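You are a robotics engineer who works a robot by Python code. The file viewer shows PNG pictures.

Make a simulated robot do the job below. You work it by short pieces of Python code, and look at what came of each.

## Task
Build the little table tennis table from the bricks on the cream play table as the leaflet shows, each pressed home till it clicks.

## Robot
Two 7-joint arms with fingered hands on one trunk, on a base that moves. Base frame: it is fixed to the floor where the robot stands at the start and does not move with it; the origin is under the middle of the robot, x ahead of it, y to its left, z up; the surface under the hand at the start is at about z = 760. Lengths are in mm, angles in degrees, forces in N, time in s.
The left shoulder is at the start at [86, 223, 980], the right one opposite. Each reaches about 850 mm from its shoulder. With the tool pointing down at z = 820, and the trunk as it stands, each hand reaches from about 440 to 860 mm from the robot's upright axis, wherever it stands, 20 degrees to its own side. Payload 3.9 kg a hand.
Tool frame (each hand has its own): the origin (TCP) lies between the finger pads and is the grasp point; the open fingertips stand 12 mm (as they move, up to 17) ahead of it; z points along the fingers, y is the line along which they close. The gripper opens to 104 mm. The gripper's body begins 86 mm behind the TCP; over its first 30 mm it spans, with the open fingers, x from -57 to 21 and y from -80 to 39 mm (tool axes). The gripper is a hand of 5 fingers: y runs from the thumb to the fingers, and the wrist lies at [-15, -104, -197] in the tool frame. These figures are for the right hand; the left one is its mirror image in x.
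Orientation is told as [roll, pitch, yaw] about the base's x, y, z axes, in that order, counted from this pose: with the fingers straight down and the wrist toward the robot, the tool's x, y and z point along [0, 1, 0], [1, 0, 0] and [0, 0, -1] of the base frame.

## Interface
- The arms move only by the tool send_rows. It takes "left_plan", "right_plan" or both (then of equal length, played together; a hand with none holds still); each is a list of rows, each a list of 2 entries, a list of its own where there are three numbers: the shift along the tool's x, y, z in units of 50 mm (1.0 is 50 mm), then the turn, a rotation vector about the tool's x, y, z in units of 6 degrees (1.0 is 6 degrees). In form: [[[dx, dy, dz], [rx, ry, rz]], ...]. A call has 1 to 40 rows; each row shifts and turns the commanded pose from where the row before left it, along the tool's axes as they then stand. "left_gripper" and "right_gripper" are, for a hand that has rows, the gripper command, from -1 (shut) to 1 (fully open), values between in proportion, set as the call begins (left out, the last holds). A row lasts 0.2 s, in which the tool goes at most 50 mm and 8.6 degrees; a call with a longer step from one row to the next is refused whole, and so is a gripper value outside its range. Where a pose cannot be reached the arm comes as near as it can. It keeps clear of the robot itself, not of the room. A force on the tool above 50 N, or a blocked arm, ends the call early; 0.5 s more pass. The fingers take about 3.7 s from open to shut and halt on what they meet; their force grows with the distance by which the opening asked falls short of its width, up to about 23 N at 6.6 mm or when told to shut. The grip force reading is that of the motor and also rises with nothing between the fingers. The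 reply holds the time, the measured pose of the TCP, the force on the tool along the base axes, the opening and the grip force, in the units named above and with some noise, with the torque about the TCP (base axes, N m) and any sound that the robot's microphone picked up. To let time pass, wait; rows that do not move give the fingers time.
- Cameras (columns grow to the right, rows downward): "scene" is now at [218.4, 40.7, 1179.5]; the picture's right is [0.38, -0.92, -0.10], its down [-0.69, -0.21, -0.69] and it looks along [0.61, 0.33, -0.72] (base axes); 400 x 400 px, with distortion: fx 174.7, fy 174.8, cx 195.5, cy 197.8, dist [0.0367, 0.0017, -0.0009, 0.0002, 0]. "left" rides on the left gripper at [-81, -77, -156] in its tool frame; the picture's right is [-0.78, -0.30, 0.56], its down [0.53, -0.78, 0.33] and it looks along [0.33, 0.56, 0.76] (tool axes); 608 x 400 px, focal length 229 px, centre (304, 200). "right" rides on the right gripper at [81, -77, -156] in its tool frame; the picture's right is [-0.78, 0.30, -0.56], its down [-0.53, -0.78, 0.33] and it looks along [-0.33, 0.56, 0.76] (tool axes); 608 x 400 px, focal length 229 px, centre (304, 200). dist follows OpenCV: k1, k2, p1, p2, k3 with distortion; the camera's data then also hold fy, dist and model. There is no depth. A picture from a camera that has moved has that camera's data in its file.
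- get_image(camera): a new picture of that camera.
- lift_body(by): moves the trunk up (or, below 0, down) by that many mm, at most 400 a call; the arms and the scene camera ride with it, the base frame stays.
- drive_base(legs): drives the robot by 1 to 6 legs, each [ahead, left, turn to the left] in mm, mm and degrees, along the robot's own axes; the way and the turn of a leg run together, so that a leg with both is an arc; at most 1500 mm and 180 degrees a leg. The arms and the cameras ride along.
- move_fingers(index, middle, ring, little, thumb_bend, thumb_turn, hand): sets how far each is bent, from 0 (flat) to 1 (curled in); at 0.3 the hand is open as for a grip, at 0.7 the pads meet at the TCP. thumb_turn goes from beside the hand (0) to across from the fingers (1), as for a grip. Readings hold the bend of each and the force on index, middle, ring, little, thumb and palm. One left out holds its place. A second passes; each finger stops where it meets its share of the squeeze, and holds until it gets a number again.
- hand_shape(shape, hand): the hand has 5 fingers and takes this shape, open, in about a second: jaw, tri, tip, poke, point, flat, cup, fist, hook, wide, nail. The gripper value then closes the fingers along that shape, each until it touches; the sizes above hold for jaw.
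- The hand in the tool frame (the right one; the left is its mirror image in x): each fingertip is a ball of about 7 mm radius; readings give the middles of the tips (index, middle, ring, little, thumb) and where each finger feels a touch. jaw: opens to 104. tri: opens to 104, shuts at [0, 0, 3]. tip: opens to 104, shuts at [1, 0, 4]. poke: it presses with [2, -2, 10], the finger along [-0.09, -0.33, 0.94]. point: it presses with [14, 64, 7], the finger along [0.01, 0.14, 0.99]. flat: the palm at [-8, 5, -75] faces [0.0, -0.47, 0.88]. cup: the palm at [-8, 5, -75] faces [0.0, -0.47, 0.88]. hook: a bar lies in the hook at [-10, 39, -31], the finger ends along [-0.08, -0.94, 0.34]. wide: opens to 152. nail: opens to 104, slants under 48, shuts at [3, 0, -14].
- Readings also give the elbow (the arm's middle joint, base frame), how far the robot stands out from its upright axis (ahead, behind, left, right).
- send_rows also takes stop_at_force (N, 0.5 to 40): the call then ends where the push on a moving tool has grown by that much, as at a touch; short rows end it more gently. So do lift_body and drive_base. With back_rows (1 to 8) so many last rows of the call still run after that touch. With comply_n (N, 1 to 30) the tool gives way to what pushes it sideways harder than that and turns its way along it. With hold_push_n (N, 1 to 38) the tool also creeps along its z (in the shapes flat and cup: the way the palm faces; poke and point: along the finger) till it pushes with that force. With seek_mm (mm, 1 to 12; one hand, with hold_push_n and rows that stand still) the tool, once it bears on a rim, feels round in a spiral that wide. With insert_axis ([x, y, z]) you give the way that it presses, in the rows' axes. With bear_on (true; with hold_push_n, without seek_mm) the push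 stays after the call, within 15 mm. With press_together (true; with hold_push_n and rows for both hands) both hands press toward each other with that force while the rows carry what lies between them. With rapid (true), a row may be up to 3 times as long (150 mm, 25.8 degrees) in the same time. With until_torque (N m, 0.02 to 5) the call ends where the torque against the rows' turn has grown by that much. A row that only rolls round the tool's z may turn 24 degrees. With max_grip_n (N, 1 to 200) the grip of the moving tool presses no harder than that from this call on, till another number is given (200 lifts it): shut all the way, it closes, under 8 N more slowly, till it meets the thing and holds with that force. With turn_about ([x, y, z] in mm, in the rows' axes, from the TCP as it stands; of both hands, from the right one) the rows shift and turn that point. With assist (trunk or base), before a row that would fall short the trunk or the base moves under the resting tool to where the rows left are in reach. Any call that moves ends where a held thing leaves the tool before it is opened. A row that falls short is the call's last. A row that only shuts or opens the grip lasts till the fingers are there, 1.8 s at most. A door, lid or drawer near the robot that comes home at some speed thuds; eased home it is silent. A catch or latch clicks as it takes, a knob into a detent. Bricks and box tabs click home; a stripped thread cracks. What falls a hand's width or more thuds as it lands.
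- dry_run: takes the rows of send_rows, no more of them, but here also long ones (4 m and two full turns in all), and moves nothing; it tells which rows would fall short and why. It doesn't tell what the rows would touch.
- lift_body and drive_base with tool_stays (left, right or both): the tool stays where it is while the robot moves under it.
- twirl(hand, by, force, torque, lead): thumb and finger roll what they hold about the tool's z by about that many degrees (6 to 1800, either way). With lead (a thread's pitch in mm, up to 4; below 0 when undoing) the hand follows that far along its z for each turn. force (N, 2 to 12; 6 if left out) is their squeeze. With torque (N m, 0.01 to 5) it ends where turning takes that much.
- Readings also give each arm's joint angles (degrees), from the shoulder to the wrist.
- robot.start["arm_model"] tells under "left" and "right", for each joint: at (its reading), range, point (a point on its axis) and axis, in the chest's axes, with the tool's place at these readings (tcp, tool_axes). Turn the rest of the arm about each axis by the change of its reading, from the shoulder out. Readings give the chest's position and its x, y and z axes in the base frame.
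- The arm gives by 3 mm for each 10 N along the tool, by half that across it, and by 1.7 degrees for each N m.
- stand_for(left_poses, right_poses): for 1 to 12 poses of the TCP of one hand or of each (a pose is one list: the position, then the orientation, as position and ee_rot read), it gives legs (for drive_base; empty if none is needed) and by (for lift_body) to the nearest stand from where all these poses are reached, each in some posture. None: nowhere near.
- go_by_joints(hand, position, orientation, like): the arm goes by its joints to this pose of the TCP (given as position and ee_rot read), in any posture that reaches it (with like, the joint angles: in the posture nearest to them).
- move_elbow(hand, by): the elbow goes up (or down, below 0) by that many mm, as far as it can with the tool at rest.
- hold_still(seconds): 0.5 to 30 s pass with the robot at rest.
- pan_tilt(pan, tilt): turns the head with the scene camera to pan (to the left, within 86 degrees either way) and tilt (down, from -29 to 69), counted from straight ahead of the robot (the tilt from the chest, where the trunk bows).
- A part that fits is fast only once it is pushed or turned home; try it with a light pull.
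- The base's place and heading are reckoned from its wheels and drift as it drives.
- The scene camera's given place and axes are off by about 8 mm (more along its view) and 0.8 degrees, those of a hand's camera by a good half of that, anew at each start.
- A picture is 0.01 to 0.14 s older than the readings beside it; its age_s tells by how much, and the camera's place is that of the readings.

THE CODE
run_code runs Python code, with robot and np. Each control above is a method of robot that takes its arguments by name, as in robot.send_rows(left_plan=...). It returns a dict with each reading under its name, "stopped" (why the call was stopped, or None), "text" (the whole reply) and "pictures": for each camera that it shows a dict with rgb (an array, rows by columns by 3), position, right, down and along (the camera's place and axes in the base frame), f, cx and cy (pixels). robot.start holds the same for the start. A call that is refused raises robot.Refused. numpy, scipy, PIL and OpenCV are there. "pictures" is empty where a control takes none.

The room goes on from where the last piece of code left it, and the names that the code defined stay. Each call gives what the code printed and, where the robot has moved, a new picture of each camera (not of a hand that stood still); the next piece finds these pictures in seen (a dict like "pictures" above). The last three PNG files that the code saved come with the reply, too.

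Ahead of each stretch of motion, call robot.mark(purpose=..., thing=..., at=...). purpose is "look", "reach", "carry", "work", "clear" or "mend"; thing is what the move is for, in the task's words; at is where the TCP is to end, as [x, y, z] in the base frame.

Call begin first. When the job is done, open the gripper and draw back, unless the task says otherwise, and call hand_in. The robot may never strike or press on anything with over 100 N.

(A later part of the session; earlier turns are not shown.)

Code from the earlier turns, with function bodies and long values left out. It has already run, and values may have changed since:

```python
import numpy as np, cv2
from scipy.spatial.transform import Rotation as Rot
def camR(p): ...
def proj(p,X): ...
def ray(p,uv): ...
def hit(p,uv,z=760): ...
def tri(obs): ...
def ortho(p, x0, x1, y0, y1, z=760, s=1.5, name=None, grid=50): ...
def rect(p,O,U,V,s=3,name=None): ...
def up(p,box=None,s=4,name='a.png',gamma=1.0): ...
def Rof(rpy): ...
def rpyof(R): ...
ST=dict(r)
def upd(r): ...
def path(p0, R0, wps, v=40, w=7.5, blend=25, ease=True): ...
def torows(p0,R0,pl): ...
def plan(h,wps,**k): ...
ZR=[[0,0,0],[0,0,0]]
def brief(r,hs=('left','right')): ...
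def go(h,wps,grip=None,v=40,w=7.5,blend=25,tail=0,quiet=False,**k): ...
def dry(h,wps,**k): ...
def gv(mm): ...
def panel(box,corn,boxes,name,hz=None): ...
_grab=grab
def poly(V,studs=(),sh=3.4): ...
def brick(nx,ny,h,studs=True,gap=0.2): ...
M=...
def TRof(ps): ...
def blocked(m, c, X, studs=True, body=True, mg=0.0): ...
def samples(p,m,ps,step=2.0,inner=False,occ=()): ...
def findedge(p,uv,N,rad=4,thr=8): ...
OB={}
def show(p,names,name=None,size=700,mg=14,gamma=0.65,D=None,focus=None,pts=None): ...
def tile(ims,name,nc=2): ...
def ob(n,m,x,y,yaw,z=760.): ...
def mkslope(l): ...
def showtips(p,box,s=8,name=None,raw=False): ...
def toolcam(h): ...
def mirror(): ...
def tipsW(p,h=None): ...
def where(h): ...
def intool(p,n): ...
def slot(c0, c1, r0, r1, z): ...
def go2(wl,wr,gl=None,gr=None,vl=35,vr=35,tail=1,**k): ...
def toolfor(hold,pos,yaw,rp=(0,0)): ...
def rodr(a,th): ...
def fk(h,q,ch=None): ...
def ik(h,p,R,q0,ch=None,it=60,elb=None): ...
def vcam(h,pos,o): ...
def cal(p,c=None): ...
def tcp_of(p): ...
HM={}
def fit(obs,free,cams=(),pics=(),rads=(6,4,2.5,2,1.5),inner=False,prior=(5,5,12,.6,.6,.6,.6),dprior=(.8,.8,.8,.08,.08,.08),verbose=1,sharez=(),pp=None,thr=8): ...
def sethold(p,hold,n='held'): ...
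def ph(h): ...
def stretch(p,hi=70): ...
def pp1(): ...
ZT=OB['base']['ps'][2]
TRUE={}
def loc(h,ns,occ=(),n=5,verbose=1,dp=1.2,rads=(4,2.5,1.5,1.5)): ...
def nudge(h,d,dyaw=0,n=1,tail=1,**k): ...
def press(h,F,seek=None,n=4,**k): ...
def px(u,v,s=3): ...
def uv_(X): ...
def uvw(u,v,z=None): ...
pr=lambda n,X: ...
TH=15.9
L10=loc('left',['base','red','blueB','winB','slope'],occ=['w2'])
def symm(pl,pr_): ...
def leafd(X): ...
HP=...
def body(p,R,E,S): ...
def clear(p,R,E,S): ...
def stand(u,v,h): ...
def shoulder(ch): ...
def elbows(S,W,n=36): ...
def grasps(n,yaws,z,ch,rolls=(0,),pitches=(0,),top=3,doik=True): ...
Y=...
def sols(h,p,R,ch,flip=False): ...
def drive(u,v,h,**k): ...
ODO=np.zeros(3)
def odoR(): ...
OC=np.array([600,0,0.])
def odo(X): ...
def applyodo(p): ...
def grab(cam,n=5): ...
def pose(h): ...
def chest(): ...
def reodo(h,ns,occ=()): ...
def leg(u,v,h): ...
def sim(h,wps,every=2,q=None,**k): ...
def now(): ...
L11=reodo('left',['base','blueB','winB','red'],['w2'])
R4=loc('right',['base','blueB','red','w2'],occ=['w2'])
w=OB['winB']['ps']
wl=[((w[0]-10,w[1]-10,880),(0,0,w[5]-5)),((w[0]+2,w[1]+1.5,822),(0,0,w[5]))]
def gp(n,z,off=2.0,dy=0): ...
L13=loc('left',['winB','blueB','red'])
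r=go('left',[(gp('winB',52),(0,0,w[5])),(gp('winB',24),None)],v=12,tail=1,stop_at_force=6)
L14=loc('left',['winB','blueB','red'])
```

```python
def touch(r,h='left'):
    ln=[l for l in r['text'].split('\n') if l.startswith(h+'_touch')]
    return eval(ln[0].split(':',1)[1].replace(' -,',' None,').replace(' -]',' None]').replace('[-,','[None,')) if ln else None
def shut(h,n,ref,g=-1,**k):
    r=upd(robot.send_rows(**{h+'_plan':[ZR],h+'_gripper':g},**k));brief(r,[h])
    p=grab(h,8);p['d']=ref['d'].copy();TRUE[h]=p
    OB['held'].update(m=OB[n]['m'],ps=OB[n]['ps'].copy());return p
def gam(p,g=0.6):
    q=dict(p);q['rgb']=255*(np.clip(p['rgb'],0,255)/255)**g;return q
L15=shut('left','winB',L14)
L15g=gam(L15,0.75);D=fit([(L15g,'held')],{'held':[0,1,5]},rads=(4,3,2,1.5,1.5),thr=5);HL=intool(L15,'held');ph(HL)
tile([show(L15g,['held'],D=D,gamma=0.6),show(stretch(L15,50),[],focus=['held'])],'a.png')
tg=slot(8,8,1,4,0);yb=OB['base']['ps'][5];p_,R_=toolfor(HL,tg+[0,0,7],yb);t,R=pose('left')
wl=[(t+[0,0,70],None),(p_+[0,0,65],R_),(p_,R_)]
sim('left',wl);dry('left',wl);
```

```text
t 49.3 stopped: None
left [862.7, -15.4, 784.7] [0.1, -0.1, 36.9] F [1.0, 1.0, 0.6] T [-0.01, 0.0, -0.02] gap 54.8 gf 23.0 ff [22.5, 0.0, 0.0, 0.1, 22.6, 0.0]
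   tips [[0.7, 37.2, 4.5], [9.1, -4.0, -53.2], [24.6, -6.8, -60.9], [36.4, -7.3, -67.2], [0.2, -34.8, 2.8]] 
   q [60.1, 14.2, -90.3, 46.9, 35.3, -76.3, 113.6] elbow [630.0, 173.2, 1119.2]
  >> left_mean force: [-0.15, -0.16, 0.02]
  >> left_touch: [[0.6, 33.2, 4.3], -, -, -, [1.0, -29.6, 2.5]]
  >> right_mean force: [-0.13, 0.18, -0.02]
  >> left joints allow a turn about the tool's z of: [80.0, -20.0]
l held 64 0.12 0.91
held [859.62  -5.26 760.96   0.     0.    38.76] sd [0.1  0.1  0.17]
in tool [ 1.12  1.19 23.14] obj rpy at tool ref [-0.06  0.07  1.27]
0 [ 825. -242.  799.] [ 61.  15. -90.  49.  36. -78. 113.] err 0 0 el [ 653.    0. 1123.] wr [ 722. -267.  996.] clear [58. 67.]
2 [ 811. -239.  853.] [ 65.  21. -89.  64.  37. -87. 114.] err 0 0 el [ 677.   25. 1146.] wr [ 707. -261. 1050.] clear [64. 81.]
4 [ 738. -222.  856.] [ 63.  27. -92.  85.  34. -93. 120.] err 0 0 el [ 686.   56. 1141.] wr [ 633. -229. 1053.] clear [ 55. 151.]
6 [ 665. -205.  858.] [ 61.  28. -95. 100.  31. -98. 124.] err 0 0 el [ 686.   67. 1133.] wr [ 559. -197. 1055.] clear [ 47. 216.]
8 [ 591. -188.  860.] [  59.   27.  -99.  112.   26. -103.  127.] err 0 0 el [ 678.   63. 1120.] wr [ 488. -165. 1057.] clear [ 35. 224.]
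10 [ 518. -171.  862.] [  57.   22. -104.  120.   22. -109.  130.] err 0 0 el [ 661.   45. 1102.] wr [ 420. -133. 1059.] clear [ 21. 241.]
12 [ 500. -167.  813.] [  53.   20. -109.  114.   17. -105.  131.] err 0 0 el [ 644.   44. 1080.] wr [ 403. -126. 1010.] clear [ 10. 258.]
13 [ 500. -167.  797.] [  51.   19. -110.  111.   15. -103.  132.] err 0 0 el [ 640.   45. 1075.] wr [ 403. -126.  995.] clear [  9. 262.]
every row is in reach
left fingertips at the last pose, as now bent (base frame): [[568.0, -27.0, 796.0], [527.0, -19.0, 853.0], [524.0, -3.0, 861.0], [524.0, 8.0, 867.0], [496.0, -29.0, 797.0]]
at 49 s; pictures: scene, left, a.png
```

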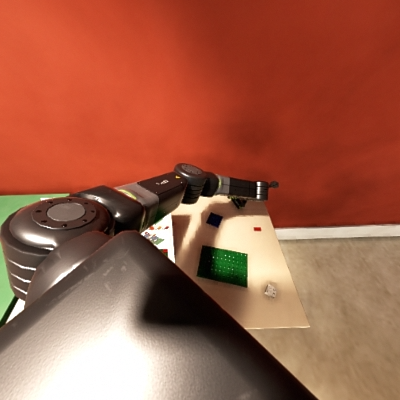

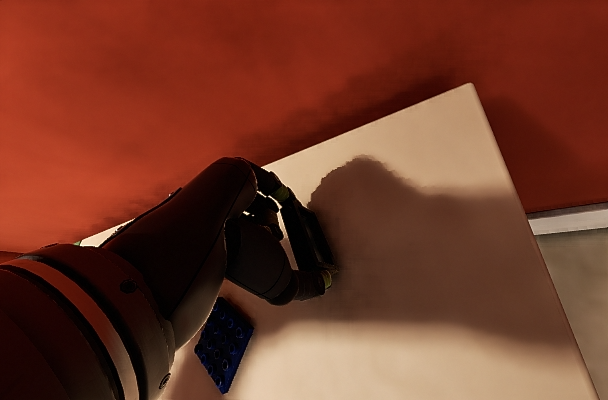

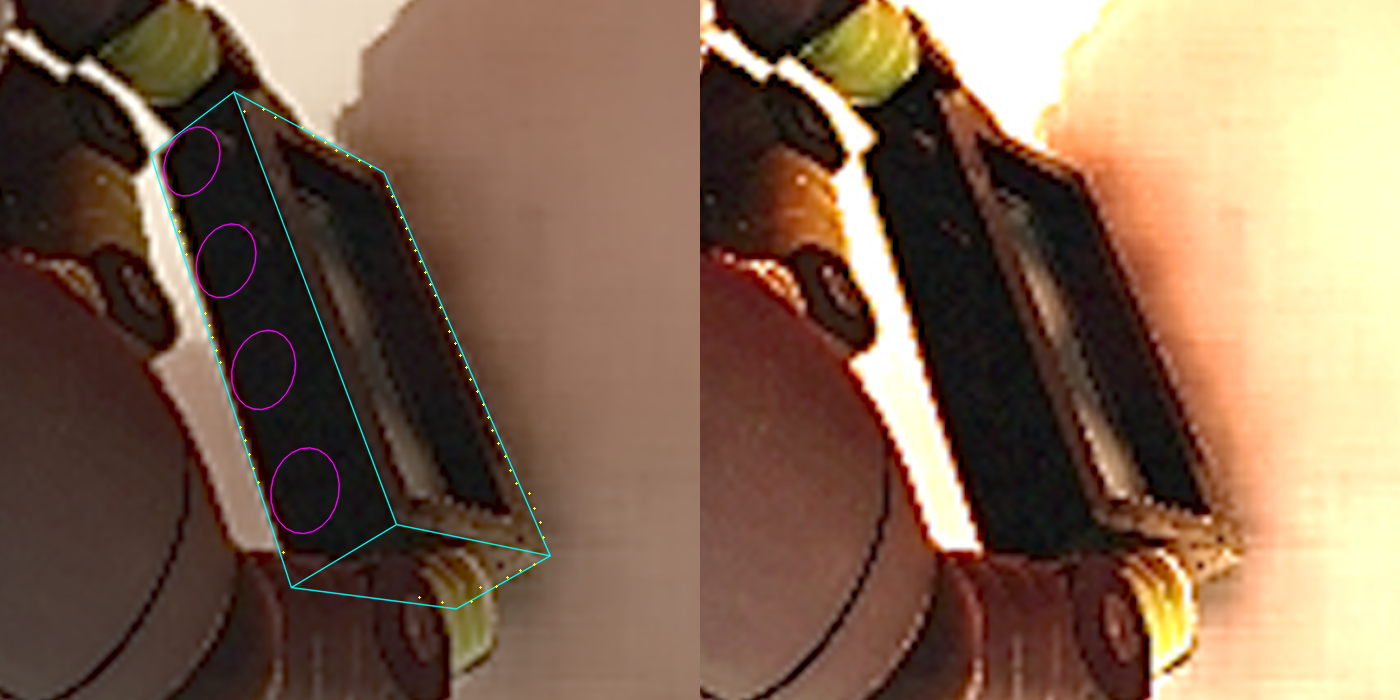

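```python
HL=(np.array([1.0,1.5,HL[0][2]]),HL[1]);p_,R_=toolfor(HL,tg+[0,0,7],yb)
def swq(p,R,sw,q0=None):
    S=shoulder(chest());W=p+R@HP[0,:3];d=np.linalg.norm(W-S);a=(328.2**2-303.1**2+d*d)/(2*d);rr=np.sqrt(328.2**2-a*a);e=(W-S)/d;z=np.array([0,0,1.]);z=z-e*(z@e);z/=np.linalg.norm(z);y=np.cross(z,e)
    E=S+a*e+rr*(np.cos(np.radians(sw))*z+np.sin(np.radians(sw))*y);q=ST['left_joint angles'] if q0 is None else q0
    return ik('left',p,R,q,it=120,elb=E)
def swtab(p,R,sws=range(30,151,15),q0=None):
    for sw in sws:
        q,e,a,pts=swq(p,R,sw,q0);print(sw,np.round(q),'err %.0f %.0f'%(e,a),'el',np.round(uv_(pts[3])),'clear',np.round(clear(p,R,pts[3],pts[1])))
def jpath(q0,q1,n=6):
    for u in np.linspace(0,1,n):
        t,R,pts,_=fk('left',np.array(q0)+(np.array(q1)-np.array(q0))*u);print('  ',np.round(uv_(t)),np.round(rpyof(R)),'clear',np.round(clear(t,R,pts[3],pts[1])))
def unodo(p,R):return (np.asarray(p)-OC-[ODO[0],ODO[1],0])@odoR()+OC,odoR().T@R
def gj(p,R,q,h='left'):
    a,B=unodo(p,R);r=upd(robot.go_by_joints(hand=h,position=a.tolist(),orientation=rpyof(B).tolist(),like=np.array(q).tolist()));brief(r,[h]);return r
swtab(p_,R_)
qa=ik('left',t+[0,0,80],R,ST['left_joint angles'])[0];qb=swq(p_+[0,0,60],R_,68)[0];print(qb);jpath(qa,qb)
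```

```text
30 [  84.   -7. -147.  111.   45.  -79.  170.] err 0 0 el [ 601. -112. 1223.] clear [174. 301.]
45 [  84.   -7. -147.  111.   45.  -79.  170.] err 0 0 el [ 601. -112. 1224.] clear [174. 301.]
60 [  80.   -3. -143.  111.   42.  -84.  166.] err 0 0 el [ 618.  -93. 1206.] clear [174. 284.]
75 [  72.    6. -134.  111.   35.  -92.  156.] err 0 0 el [ 642.  -50. 1165.] clear [121. 260.]
90 [  63.   14. -123.  111.   26.  -98.  144.] err 0 0 el [ 650.   -3. 1121.] clear [ 58. 252.]
105 [  52.   19. -111.  111.   16. -103.  132.] err 0 0 el [ 641.   43. 1076.] clear [ 10. 261.]
120 [  40.   22.  -97.  111.    5. -105.  119.] err 0 0 el [ 616.   87. 1035.] clear [  6. 286.]
135 [  27.   22.  -83.  111.   -6. -105.  106.] err 0 0 el [ 576.  123. 1000.] clear [ 24. 326.]
150 [  14.   19.  -70.  111.  -17. -102.   93.] err 0 0 el [524. 151. 973.] clear [ 55. 378.]
[  83.59293562    4.31679924 -133.42293396  120.57581777   43.70755451  -91.9204154   159.75996834]
   [ 825. -242.  864.] [ 0. -0. 37.] clear [72. 67.]
   [ 745. -287.  872.] [-3. -1. 29.] clear [ 91. 145.]
   [ 663. -300.  872.] [-5. -2. 20.] clear [113. 226.]
   [ 590. -280.  866.] [-5. -2. 13.] clear [135. 240.]
   [ 534. -234.  860.] [-3. -1.  6.] clear [158. 248.]
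   [ 500. -167.  857.] [ 0. -0.  1.] clear [181. 256.]
at 49 s; pictures: none, as the robot has not moved
```

```python
robot.mark(purpose="carry",thing="second black window brick",at=np.round(unodo(p_-[0,0,7],R_)[0]).tolist())
r=go('left',[(t+[0,0,80],None)],v=30,quiet=True)
qb=swq(p_+[0,0,60],R_,75)[0]
r=gj(p_+[0,0,60],R_,qb);now()
L16=loc('left',['base','blueB','red'],occ=['w2'])
sethold(L16,HL);print(OB['held']['ps']);L16g=gam(L16,0.75);im=show(L16g,['held'])
h0=OB['held']['ps'].copy()
D=fit([(L16g,'held')],{'held':range(6)},rads=(2,1.5,1.5),thr=5,pp=lambda:(OB['held']['ps']-h0)/[.7,.7,.3,1,.5,1]);ph(intool(L16,'held'))
tile([im,show(L16g,['held'],D=D)],'a.png')
```

```text
t 53.7 stopped: None
left [531.8, -29.0, 857.9] [0.1, -0.1, 0.3] F [-0.2, -0.1, 0.5] T [-0.03, 0.0, -0.01] gap 54.0 gf 22.9 ff [21.4, 0.0, 0.0, 0.0, 21.4, 0.0]
   tips [[-1.2, 37.5, 4.3], [9.2, -2.6, -57.5], [25.2, -4.7, -64.8], [36.3, -6.4, -69.9], [0.2, -34.8, 2.8]] 
   q [76.0, 10.3, -126.2, 120.7, 37.9, -99.0, 152.1] elbow [652.4, 139.5, 1188.3]
  >> left_touch: [[-1.3, 32.7, 4.1], -, -, -, [-0.2, -29.6, 3.0]]
tcp [524.8 -23.1 857.6] [ 0.1 -0.1  1. ] uv [ 498. -166.  858.] elbow uv [ 661.  -36. 1188.] clear [129. 241.] chest z 1276.7
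l base 119 0.13 0.97; l blueB 1 0.15 1.00; l red 20 0.06 0.90
pic left [ 2.67 -2.07 -0.   -0.02  0.01 -0.03] sd [0.31 0.36 0.37 0.08 0.07 0.04]
[529.00542846 -24.26246511 834.38244028  -0.00442385  -0.03719585   2.19541642]
l held 68 0.10 0.93
held [528.86 -25.32 834.24   0.04   0.21   1.02] sd [0.16 0.12 0.25 0.2  0.41 0.22]
in tool [-0.06  1.34 23.28] obj rpy at tool ref [-0.02  0.31  0.1 ]
at 54 s; pictures: scene, left, a.png
```

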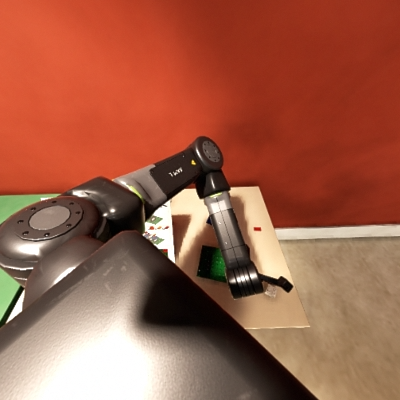

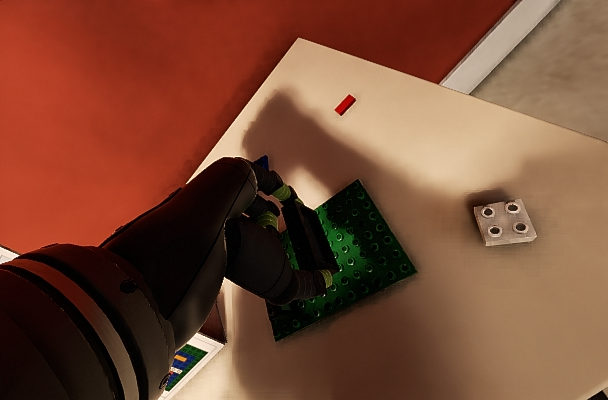

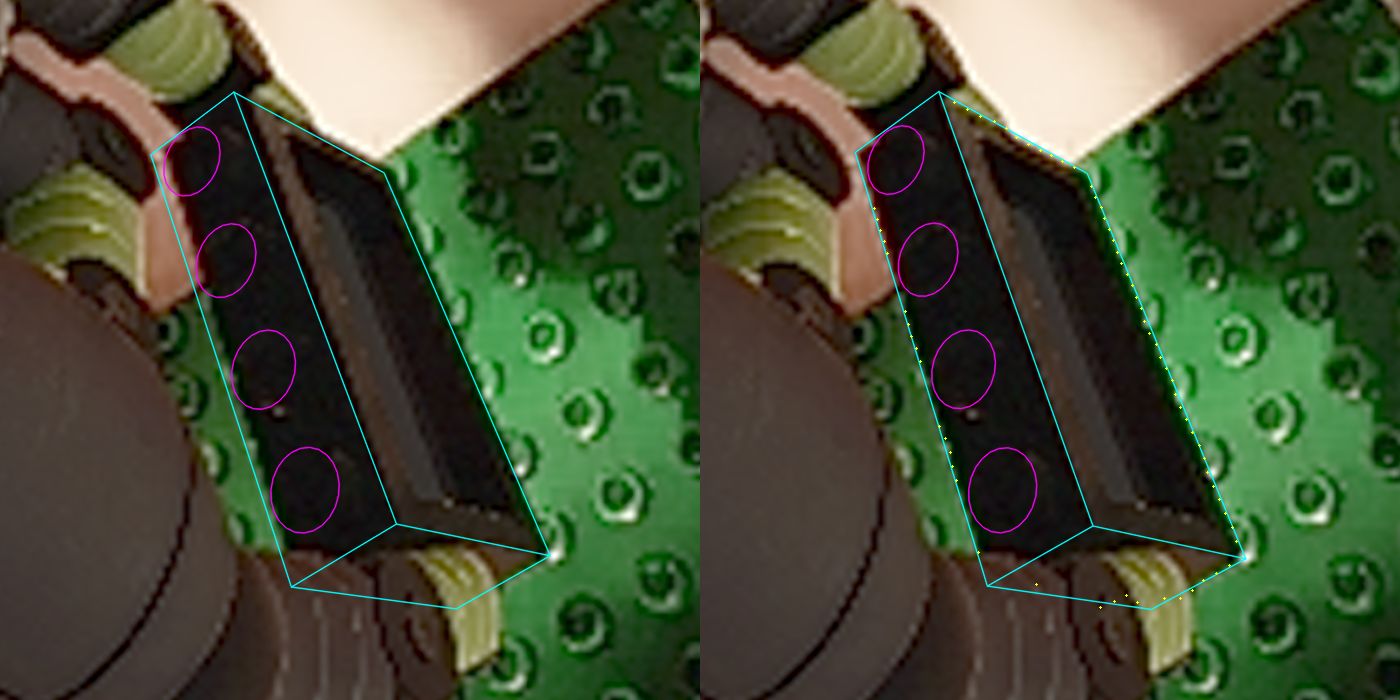

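```python
HL=intool(L16,'held')
fit([(gam(L16),'clear'),(L10,'clear')],{'clear':[0,1,5]},rads=(3,2,1.5,1.5),thr=4)
def meas(ns,occ,name='a.png',g=0.75,sig=(.7,.7,.3,1,.5,1),extra=(),fb=False,thr=5):
    global HL,tg,yb
    p=grab('left',8);sethold(p,HL);pg=gam(p,0.85)
    Db=fit([(pg,k,list(occ)+['held']) for k in ns],{'base':[0,1,5]} if fb else {},pics=[pg],dprior=(2,2,1.2,.1,.1,.15),rads=(4,2.5,1.5,1.5),thr=6);p['d']=pg['d'];TRUE['left']=p
    sethold(p,HL);h0=OB['held']['ps'].copy();q=gam(p,g)
    D=fit([(q,'held')],{'held':range(6)},rads=(2,1.5,1.5),thr=thr,pp=lambda:(OB['held']['ps']-h0)/np.array(sig));HL=intool(p,'held');ph(HL)
    tg=slot(*SL);yb=OB['base']['ps'][5];print('ERR',np.round(OB['held']['ps']-np.r_[tg,0,0,yb+DY],2))
    tile([show(pg,list(ns),D=Db,focus=['base']),show(q,['held']+list(extra),D=D,focus=['held'])],name);return p
SL=(8,8,1,4,0);DY=0
p_,R_=toolfor(HL,tg+[0,0,8],yb)
r=go('left',[(p_+[0,0,25],R_),(p_,R_)],v=20,tail=2,quiet=True)
L17=meas(['base','red','clear'],['w2'])
```

```text
l clear 75 0.25 0.76; l clear 33 0.49 0.52
clear [ 489.98 -158.65  760.96    0.      0.    -19.26] sd [0.06 0.06 0.28]
l base 133 0.10 0.94; l red 27 0.05 0.96; l clear 93 0.18 0.69
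pic left [ 1.68 -2.89 -0.17  0.09 -0.11  0.24] sd [0.1  0.24 0.15 0.06 0.03 0.02]
l held 30 0.11 0.73
held [528.68 -23.2  775.01  -0.04  -0.32   3.22] sd [0.2  0.35 0.27 0.59 0.4  0.31]
in tool [-0.66  1.68 23.36] obj rpy at tool ref [-0.23 -0.12  1.26]
ERR [ 0.48 -0.64  7.65 -0.04 -0.32  1.14]
at 55 s; pictures: scene, left, a.png
```

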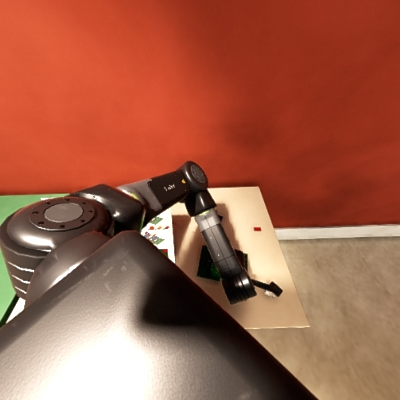

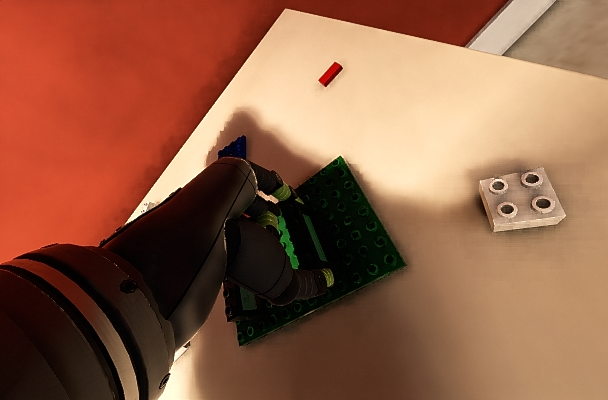

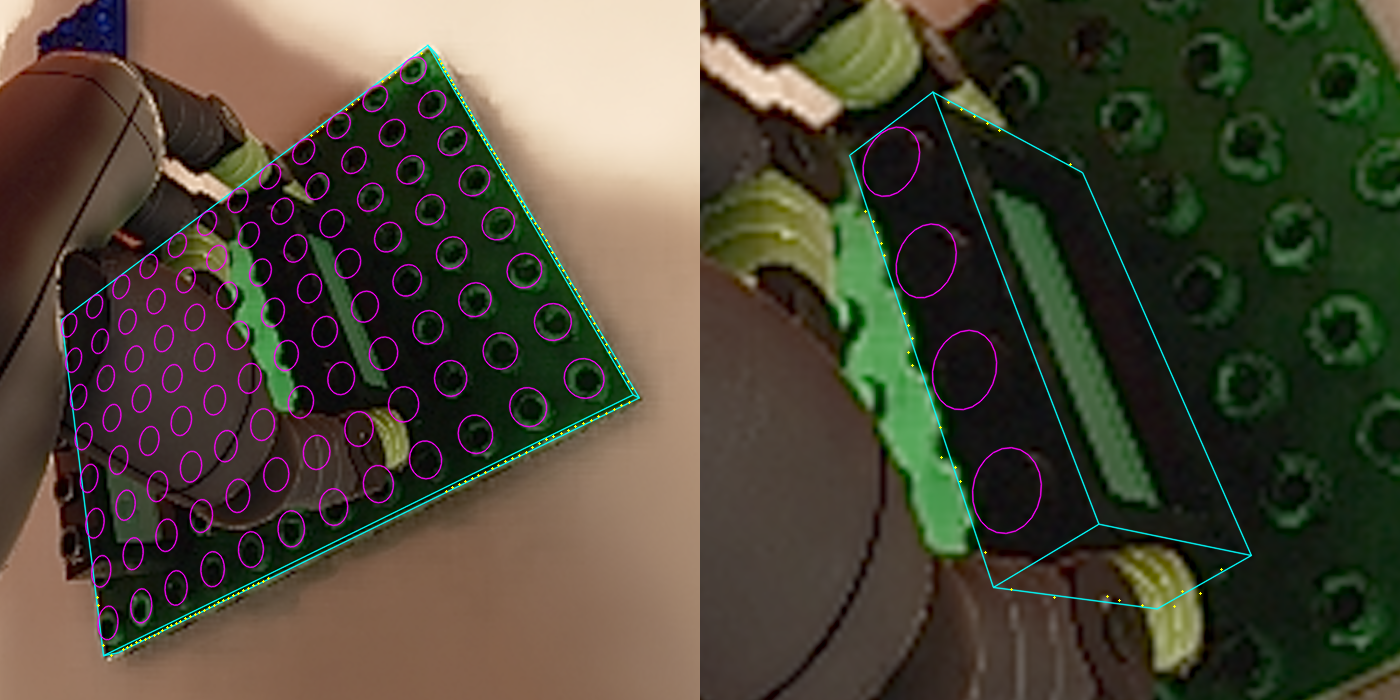

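```python
robot.mark(purpose="work",thing="second black window brick",at=np.round(unodo(p_-[0,0,8],R_)[0]).tolist())
p_,R_=toolfor(HL,tg+[0,0,4.8],yb)
r=go('left',[(p_,R_),(p_-[0,0,5],None)],v=2,blend=0,stop_at_force=4)
L18=meas(['base','red'],['w2'],'b.png')
e=OB['held']['ps'][:2]-tg[:2]
if np.abs(e).max()<1.0:
    r=press('left',20,n=6)
    L19=meas(['base','red'],['w2'],'a.png')
```

```text
t 56.9 stopped: stopped in row 6 (left hand): the force on the tool changed by as much as was asked; the commanded pose now lies on the row's line, as far along as the tool got
left [529.3, -25.5, 794.4] [0.3, -0.2, 0.4] F [0.4, -0.2, 0.2] T [-0.03, 0.0, -0.02] gap 54.3 gf 23.3 ff [22.4, 0.0, 0.1, 0.0, 22.3, 0.0]
   tips [[-1.2, 37.5, 4.3], [9.2, -2.6, -57.5], [24.7, -5.8, -67.2], [37.1, -6.8, -70.9], [0.1, -34.9, 3.4]] 
   q [62.1, 13.8, -123.1, 111.5, 25.0, -98.6, 144.8] elbow [633.4, 173.2, 1116.6]
  >> left_touch: [[-0.7, 33.3, 4.1], -, -, -, [-0.2, -30.3, 2.4]]
  >> left joints allow a turn about the tool's z of: [360.0, -50.0]
  >> stopped in row 6 (left hand): the force on the tool changed by as much as was asked; the commanded pose now lies on the row's line, as far along as the tool got
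l base 134 0.09 0.98; l red 27 0.04 0.89
pic left [ 0.96 -2.26  1.39 -0.02 -0.01  0.11] sd [0.2  0.28 0.36 0.08 0.06 0.03]
l held 33 0.20 0.64
held [526.99 -22.03 771.9   -0.69  -0.24   1.29] sd [0.22 0.3  0.27 0.52 0.44 0.35]
in tool [-0.3   1.65 23.25] obj rpy at tool ref [-0.8  -0.09  0.12]
ERR [-1.22  0.53  4.54 -0.69 -0.24 -0.78]
at 57 s; pictures: scene, left, b.png
```

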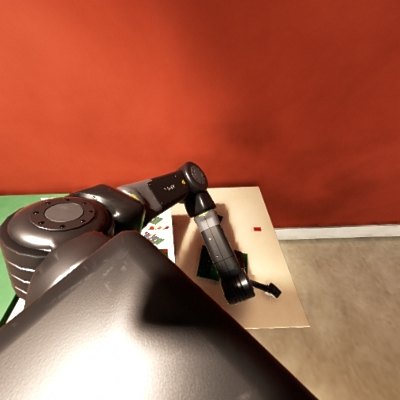

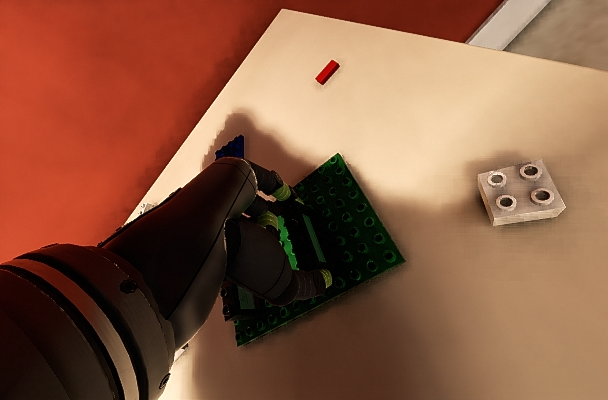

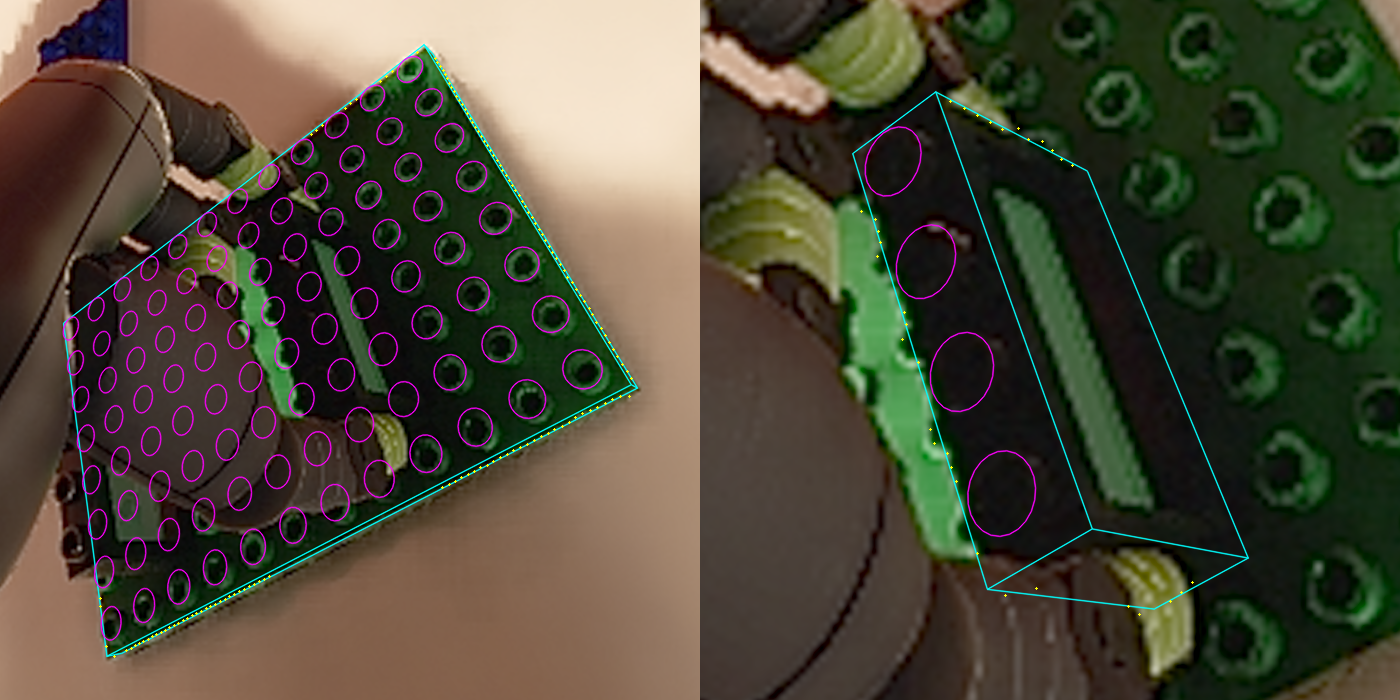

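```python
r=press('left',20,n=6)
L19=meas(['base','red','clear'],['w2'],'a.png',fb=True)
```

```text
t 58.4 stopped: None
left [530.9, -26.3, 789.9] [-0.1, -0.4, 0.5] F [-0.2, 0.5, 16.4] T [0.03, 0.01, 0.08] gap 54.2 gf 23.0 ff [22.8, 0.0, 0.0, 0.1, 23.0, 0.0]
   tips [[-0.4, 36.4, 4.5], [9.2, -2.6, -57.5], [24.7, -5.8, -67.2], [37.1, -6.8, -70.9], [0.1, -34.9, 3.4]] 
   q [61.3, 13.6, -123.2, 110.2, 24.2, -98.0, 144.7] elbow [629.3, 170.4, 1111.5]
  >> left_mean force: [-0.32, 1.73, 12.23]
  >> left_touch: [[0.4, 32.9, 3.4], -, -, -, [0.1, -29.8, 3.0]]
  >> right_mean force: [-0.03, -0.14, -0.08]
  >> left joints allow a turn about the tool's z of: [360.0, -50.0]
  >> heard: click
l base 135 0.11 0.90; l red 26 0.04 1.00; l clear 83 0.15 0.78
base [543.36  18.85 760.96   0.     0.     1.76] sd [0.16 0.1  0.06]
pic left [ 1.49 -1.64  0.17  0.06 -0.01  0.1 ] sd [0.12 0.24 0.21 0.06 0.04 0.05]
l held 32 0.18 0.91
held [528.4  -21.8  765.96  -1.2   -0.37   1.35] sd [0.24 0.36 0.27 0.61 0.39 0.29]
in tool [ 0.55  2.06 23.05] obj rpy at tool ref [-1.18  0.03  0.14]
ERR [-0.19 -0.18 -1.4  -1.2  -0.37 -0.41]
at 58 s; pictures: scene, left, a.png
```

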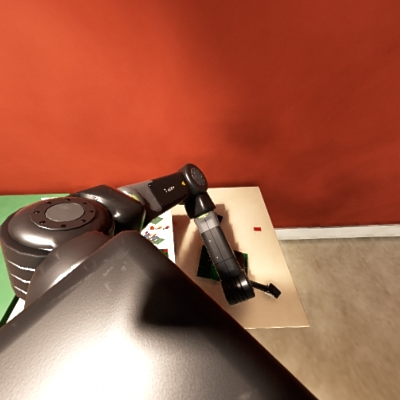

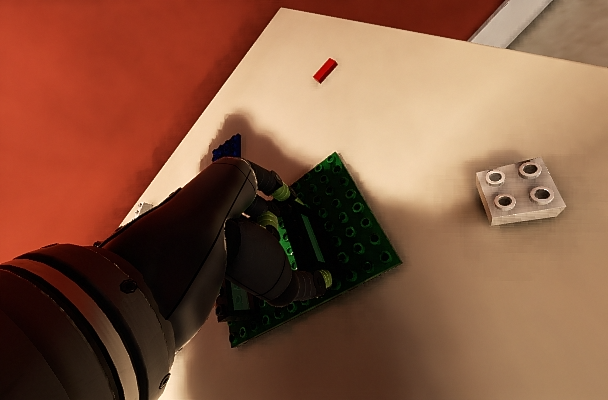

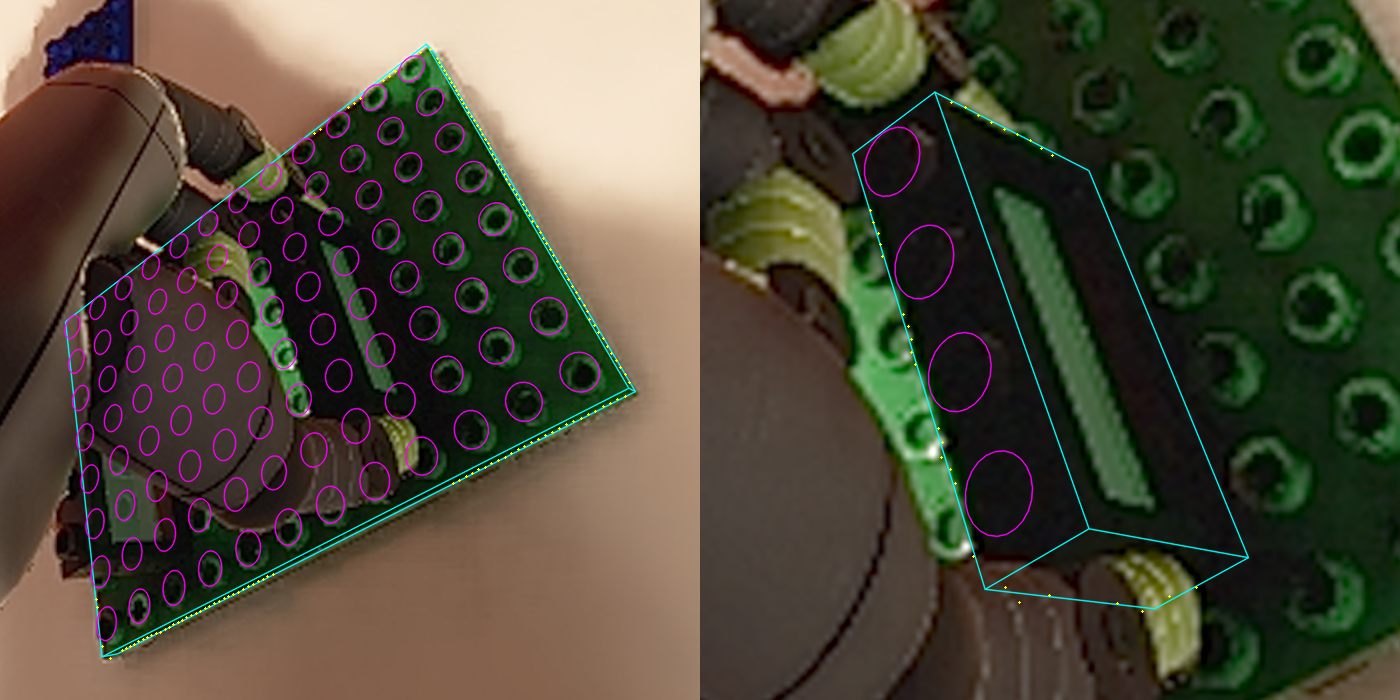

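```python
OB['w8']=dict(m=M['win'],ps=np.r_[tg,0,0,yb],slot=(8,8,1,4,0))
ch=chest();print(np.round(uv_(shoulder(ch))))
grasps('winC',[Y('winC')],25,ch,(0,10,20),(0,8,15),6,doik=False)
t,R=pose('left');w=OB['winC']['ps'];o=(0,12,w[5])
swtab(w[:3]+[0,0,25],Rof(o),range(15,91,15))
wl=[(t+[0,0,70],None),(uvw(770,-70,960),(0,8,35)),(uvw(845,120,950),o),(w[:3]+[0,0,130],o),(w[:3]+[0,0,25],o)]
sim('left',wl,blend=60,every=1)
```

```text
[ 399.  144. 1277.]
   winC (44, (0, 8, 56), 0, 479) [(0, 44), (15, 43), (30, 38), (45, 29), (60, 19), (75, 0)] 
   winC (42, (10, 0, 56), 0, 485) [(0, 42), (15, 41), (30, 37), (45, 30), (60, 17), (75, 0)] 
   winC (39, (0, 15, 56), 45, 492) [(0, 39), (15, 39), (30, 39), (45, 39), (60, 31), (75, 13)] 
   winC (37, (10, 8, 56), 45, 495) [(0, 37), (15, 37), (30, 37), (45, 37), (60, 34), (75, 16)] 
   winC (36, (20, 0, 56), 45, 507) [(0, 36), (15, 36), (30, 36), (45, 36), (60, 31), (75, 11)] 
   winC (26, (0, 0, 56), 0, 468) [(0, 26), (15, 25), (30, 19), (45, 11), (60, 1), (75, -17)] 
15 [  88.   75. -147.   87.   54.  -40.  126.] err 0 0 el [ 681.  311. 1258.] clear [42. 42.]
30 [  88.   75. -147.   87.   54.  -40.  126.] err 0 0 el [ 681.  311. 1258.] clear [42. 42.]
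45 [  76.   78. -130.   87.   52.  -44.  122.] err 0 0 el [ 670.  327. 1246.] clear [38. 42.]
60 [ 45.  81. -93.  87.  50. -49. 116.] err 0 0 el [ 653.  345. 1225.] clear [32. 42.]
75 [ 13.  79. -55.  87.  47. -53. 111.] err 0 0 el [ 636.  359. 1203.] clear [22. 42.]
90 [-15.  64.  -9.  87.  37. -65.  95.] err 0 0 el [ 585.  373. 1133.] clear [-10.  42.]
0 [ 500. -166.  805.] [  63.   14. -122.  112.   26.  -99.  144.] err 0 0 el [ 650.    0. 1121.] wr [ 401. -124. 1001.] clear [ 57. 252.]
1 [ 501. -165.  836.] [  66.   15. -120.  117.   29. -103.  144.] err 0 0 el [ 659.   -0. 1136.] wr [ 402. -124. 1032.] clear [ 68. 243.]
2 [ 517. -160.  863.] [  69.   19. -117.  122.   32. -104.  143.] err 0 0 el [ 674.   12. 1155.] wr [ 419. -121. 1060.] clear [ 77. 228.]
3 [ 550. -148.  878.] [  71.   25. -115.  124.   34. -102.  142.] err 0 0 el [ 693.   41. 1173.] wr [ 453. -117. 1077.] clear [ 88. 209.]
4 [ 585. -135.  891.] [  74.   32. -114.  125.   37.  -99.  141.] err 0 0 el [ 708.   74. 1191.] wr [ 490. -112. 1092.] clear [ 95. 194.]
5 [ 620. -123.  904.] [  77.   38. -112.  125.   40.  -97.  138.] err 0 0 el [ 718.  106. 1209.] wr [ 527. -106. 1107.] clear [102. 184.]
6 [ 655. -111.  917.] [  79.   44. -111.  124.   43.  -94.  135.] err 0 0 el [ 723.  137. 1225.] wr [ 565. -101. 1122.] clear [104. 179.]
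7 [690. -98. 930.] [  82.   49. -109.  121.   47.  -92.  132.] err 0 0 el [ 725.  164. 1238.] wr [ 604.  -95. 1137.] clear [ 94. 177.]
8 [725. -85. 943.] [  84.   53. -108.  118.   51.  -90.  128.] err 0 0 el [ 723.  187. 1249.] wr [ 643.  -89. 1151.] clear [ 87. 157.]
9 [755. -67. 953.] [  85.   57. -107.  115.   54.  -88.  125.] err 0 0 el [ 720.  209. 1257.] wr [ 677.  -76. 1162.] clear [ 85. 128.]
10 [779. -41. 957.] [  86.   62. -106.  113.   55.  -87.  123.] err 0 0 el [ 714.  234. 1261.] wr [ 704.  -54. 1168.] clear [ 80. 106.]
11 [795.  -6. 957.] [  86.   67. -106.  113.   56.  -86.  121.] err 0 0 el [ 704.  263. 1263.] wr [ 724.  -24. 1168.] clear [71. 91.]
12 [810.  30. 955.] [  86.   73. -107.  112.   57.  -84.  119.] err 0 0 el [ 692.  292. 1265.] wr [ 743.    9. 1167.] clear [69. 78.]
13 [824.  67. 953.] [  86.   78. -107.  111.   57.  -82.  117.] err 0 0 el [ 678.  317. 1266.] wr [ 761.   43. 1166.] clear [79. 66.]
14 [836. 103. 948.] [  86.   82. -107.  108.   58.  -80.  115.] err 0 0 el [ 664.  337. 1267.] wr [ 778.   76. 1162.] clear [90. 56.]
15 [844. 139. 937.] [  85.   86. -108.  106.   58.  -76.  113.] err 0 0 el [ 651.  355. 1268.] wr [ 788.  111. 1151.] clear [95. 49.]
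16 [848. 174. 920.] [  83.   89. -110.  105.   57.  -71.  110.] err 0 0 el [ 637.  370. 1268.] wr [ 792.  146. 1135.] clear [92. 45.]
17 [850. 204. 899.] [  81.   91. -112.  102.   56.  -65.  109.] err 0 0 el [ 629.  378. 1268.] wr [ 793.  176. 1114.] clear [79. 43.]
18 [851. 222. 870.] [  78.   90. -115.   98.   54.  -59.  110.] err 0 0 el [ 632.  375. 1266.] wr [ 794.  194. 1085.] clear [64. 42.]
19 [851. 227. 833.] [  74.   86. -118.   94.   53.  -52.  114.] err 0 0 el [ 646.  359. 1258.] wr [ 795.  199. 1048.] clear [52. 42.]
20 [851. 227. 802.] [  71.   82. -121.   89.   52.  -47.  118.] err 0 0 el [ 659.  342. 1247.] wr [ 795.  199. 1016.] clear [42. 42.]
21 [851. 227. 786.] [  69.   79. -122.   87.   52.  -45.  120.] err 0 0 el [ 666.  332. 1240.] wr [ 795.  199. 1001.] clear [37. 42.]
at 58 s; pictures: none, as the robot has not moved
```

```python
def release(h,mm,up_=2.5):
    t,R=pose(h);r=upd(robot.send_rows(**{h+'_plan':[[(R.T@[0,0,up_]/50).tolist(),[0,0,0]],ZR,ZR,ZR],h+'_gripper':gv(mm)}));print('released gap',r[h+'_finger_gap'],r[h+'_finger forces'],r[h+'_ft_force'],r['stopped'],[l for l in r['text'].split('\n') if 'heard' in l]);return r
robot.mark(purpose="clear",thing="second black window brick",at=np.round(unodo(t+[0,0,70],R)[0]).tolist())
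r=release('left',82)
if max(r['left_finger forces'])<1:
    o=(6,8,w[5])
    robot.mark(purpose="reach",thing="third black window brick",at=np.round(unodo(w[:3]+[0,0,25],R)[0]).tolist())
    r=go('left',[(t+[0,0,70],None),(uvw(770,-70,960),(3,5,35)),(uvw(835,110,950),o)],blend=40,tail=1);now()
    L20=loc('left',['winC','net']);up(L20,None,2,'a.png',0.6);show(L20,['winC','net'],'b.png',D=L20['D'])
    sim('left',[(w[:3]+[0,0,100],o),(w[:3]+[0,0,25],o)],every=1)
```

```text
released gap 83.6 [0.1, 0.0, 0.1, 0.1, 0.0, 0.0] [-0.4, 0.2, 0.2] None []
t 64.0 stopped: None
left [785.6, 325.4, 950.3] [6.0, 8.2, 55.6] F [0.7, -0.8, 0.3] T [0.0, 0.03, 0.02] gap 82.4 gf 0.0 ff [0.0, 0.0, 0.1, 0.0, 0.0, 0.0]
   tips [[-0.2, 48.0, 4.0], [9.4, -4.0, -46.6], [25.1, -7.3, -55.6], [37.5, -9.0, -62.0], [0.3, -49.0, 3.2]] 
   q [85.1, 78.2, -106.0, 106.8, 58.2, -87.5, 115.1] elbow [577.5, 484.8, 1268.1]
  >> left joints allow a turn about the tool's z of: [250.0, -80.0]
tcp [775.2 332.6 948.3] [ 5.9  8.2 56.2] uv [837. 108. 948.] elbow uv [ 681.  317. 1268.] clear [93. 54.] chest z 1278.1
l winC 29 0.28 0.86; l net 38 0.13 0.87
pic left [ 1.3   1.4  -0.22  0.1  -0.05 -0.05] sd [0.61 0.61 0.83 0.09 0.09 0.08]
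0 [840. 120. 940.] [  84.   79. -107.  106.   57.  -85.  115.] err 0 0 el [ 674.  325. 1265.] wr [ 785.   67. 1150.] clear [93. 51.]
1 [842. 142. 924.] [  82.   81. -108.  105.   56.  -81.  114.] err 0 0 el [ 667.  335. 1263.] wr [ 788.   89. 1134.] clear [89. 49.]
2 [845. 170. 903.] [  80.   83. -110.  103.   54.  -76.  113.] err 0 0 el [ 659.  346. 1262.] wr [ 791.  117. 1113.] clear [77. 46.]
3 [848. 198. 882.] [  77.   85. -112.  100.   53.  -70.  112.] err 0 0 el [ 653.  353. 1262.] wr [ 794.  145. 1093.] clear [67. 43.]
4 [850. 221. 860.] [  75.   85. -114.   97.   52.  -65.  112.] err 0 0 el [ 651.  355. 1259.] wr [ 796.  168. 1070.] clear [60. 41.]
5 [851. 227. 828.] [  72.   82. -116.   93.   51.  -60.  115.] err 0 0 el [ 661.  342. 1250.] wr [ 797.  174. 1038.] clear [53. 40.]
6 [851. 227. 800.] [  68.   78. -118.   89.   50.  -56.  118.] err 0 0 el [ 671.  327. 1239.] wr [ 797.  174. 1010.] clear [42. 40.]
7 [851. 227. 786.] [  67.   76. -119.   86.   50.  -54.  119.] err 0 0 el [ 675.  319. 1233.] wr [797. 174. 996.] clear [38. 40.]
at 64 s; pictures: scene, left, a.png, b.png
```

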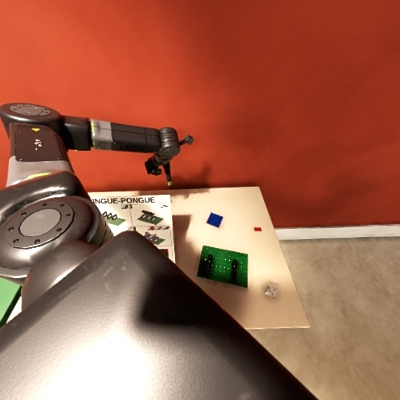

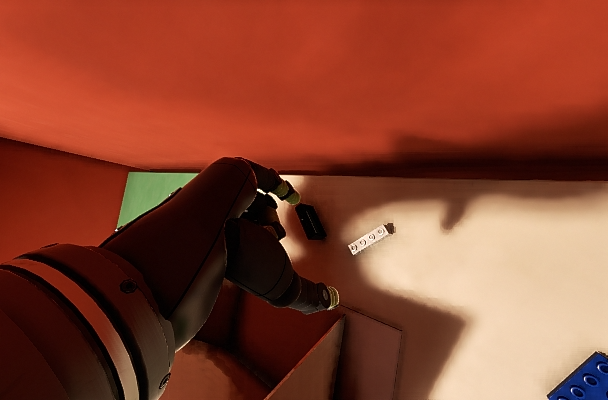

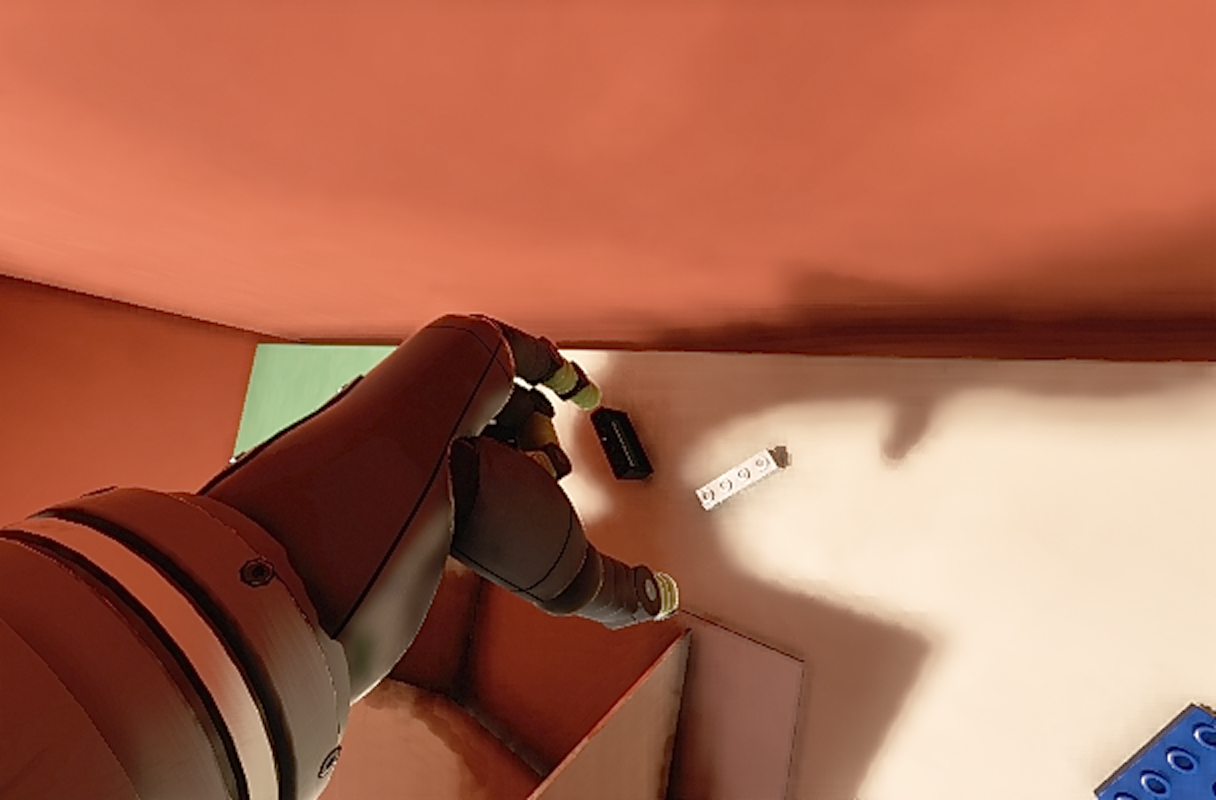

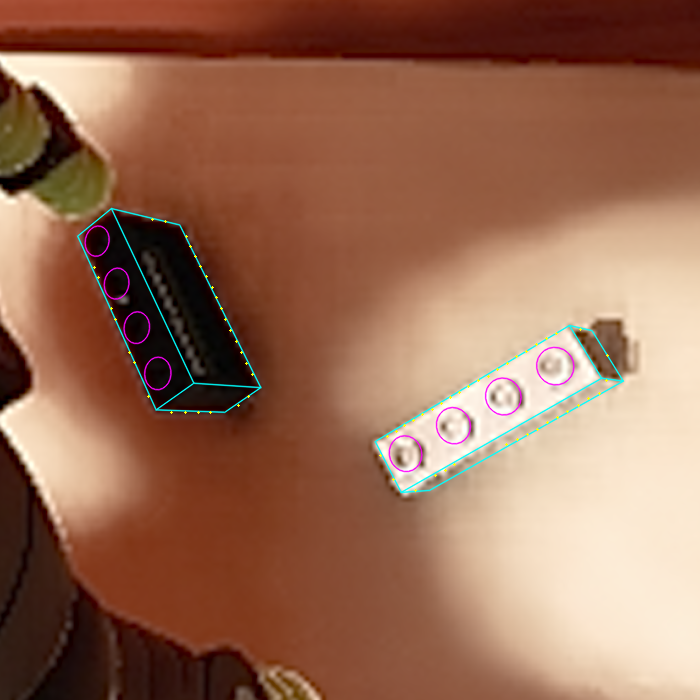

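```python
D=fit([(L20,'winC'),(L20,'net'),(L20,'blueB')],{'winC':[0,1,5],'net':[0,1,5]},pics=[L20],dprior=(2,2,1.2,.1,.1,.15),rads=(3,2,1.5,1.5))
c=cal(L20);F=hit(c,[(402,330),(345,314),(335,399)],ZT+3);print(np.round(uv_(F)))
d=ray(c,(265,399))[0];k=(uv_(F[1])[1]-uv_(c['position'])[1])/uv_(d)[1];print(np.round(uv_(c['position']+k*d)))
o=(6,8,w[5]);Rg=Rof(o);pg_=w[:3]+[0,0,21]-Rg@[0.3,0,3.5]
if uv_(F[1])[0]<720:
    r=go('left',[(pg_+[0,0,90],o),(pg_+[0,0,42],o)],v=22,tail=2);now()
    L21=loc('left',['winC','net']);ph(intool(L21,'winC'));up(L21,None,2,'a.png',0.5)
    S6=grab('scene');up(S6,(80,100,240,260),6,'b.png',0.6)
```

```text
l winC 30 0.08 1.00; l net 36 0.09 0.94; l blueB 33 0.11 1.00
winC [755.38 448.94 760.96   0.     0.    55.24] sd [0.66 0.91 0.47]
net [773.1  344.44 760.96   0.     0.   -34.39] sd [0.54 0.71 0.32]
pic left [ 1.16  1.23 -1.76  0.02 -0.    0.13] sd [0.69 0.72 0.95 0.09 0.09 0.1 ]
[[728.  60. 764.]
 [717. 143. 764.]
 [593. 140. 764.]]
[673. 143. 924.]
t 66.7 stopped: None
left [768.4, 440.8, 829.9] [6.0, 8.1, 54.6] F [-0.5, -0.7, 0.8] T [0.01, -0.01, -0.02] gap 82.4 gf 0.1 ff [0.0, 0.1, 0.0, 0.0, 0.1, 0.1]
   tips [[-0.2, 48.0, 4.0], [9.4, -4.0, -46.6], [25.1, -7.3, -55.6], [37.5, -9.0, -62.0], [0.3, -49.0, 3.2]] 
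   q [69.6, 82.7, -113.0, 93.7, 50.3, -60.4, 113.5] elbow [553.4, 506.2, 1248.8]
  >> left_mean force: [0.05, -0.07, -0.28]
  >> right_mean force: [-0.09, -0.12, -0.05]
  >> left joints allow a turn about the tool's z of: [50.0, -110.0]
tcp [757.6 449.1 829.6] [ 6.1  8.3 55.2] uv [852. 224. 830.] elbow uv [ 663.  344. 1249.] clear [54. 39.] chest z 1278.1
l winC 57 0.17 0.95; l net 105 0.23 0.88
pic left [-0.26 -0.61 -1.08  0.04 -0.1  -0.09] sd [0.34 0.35 0.24 0.09 0.09 0.05]
in tool [-4.99  8.41 66.86] obj rpy at tool ref [-6.13 -8.1   0.99]
at 67 s; pictures: scene, left, a.png, b.png
```

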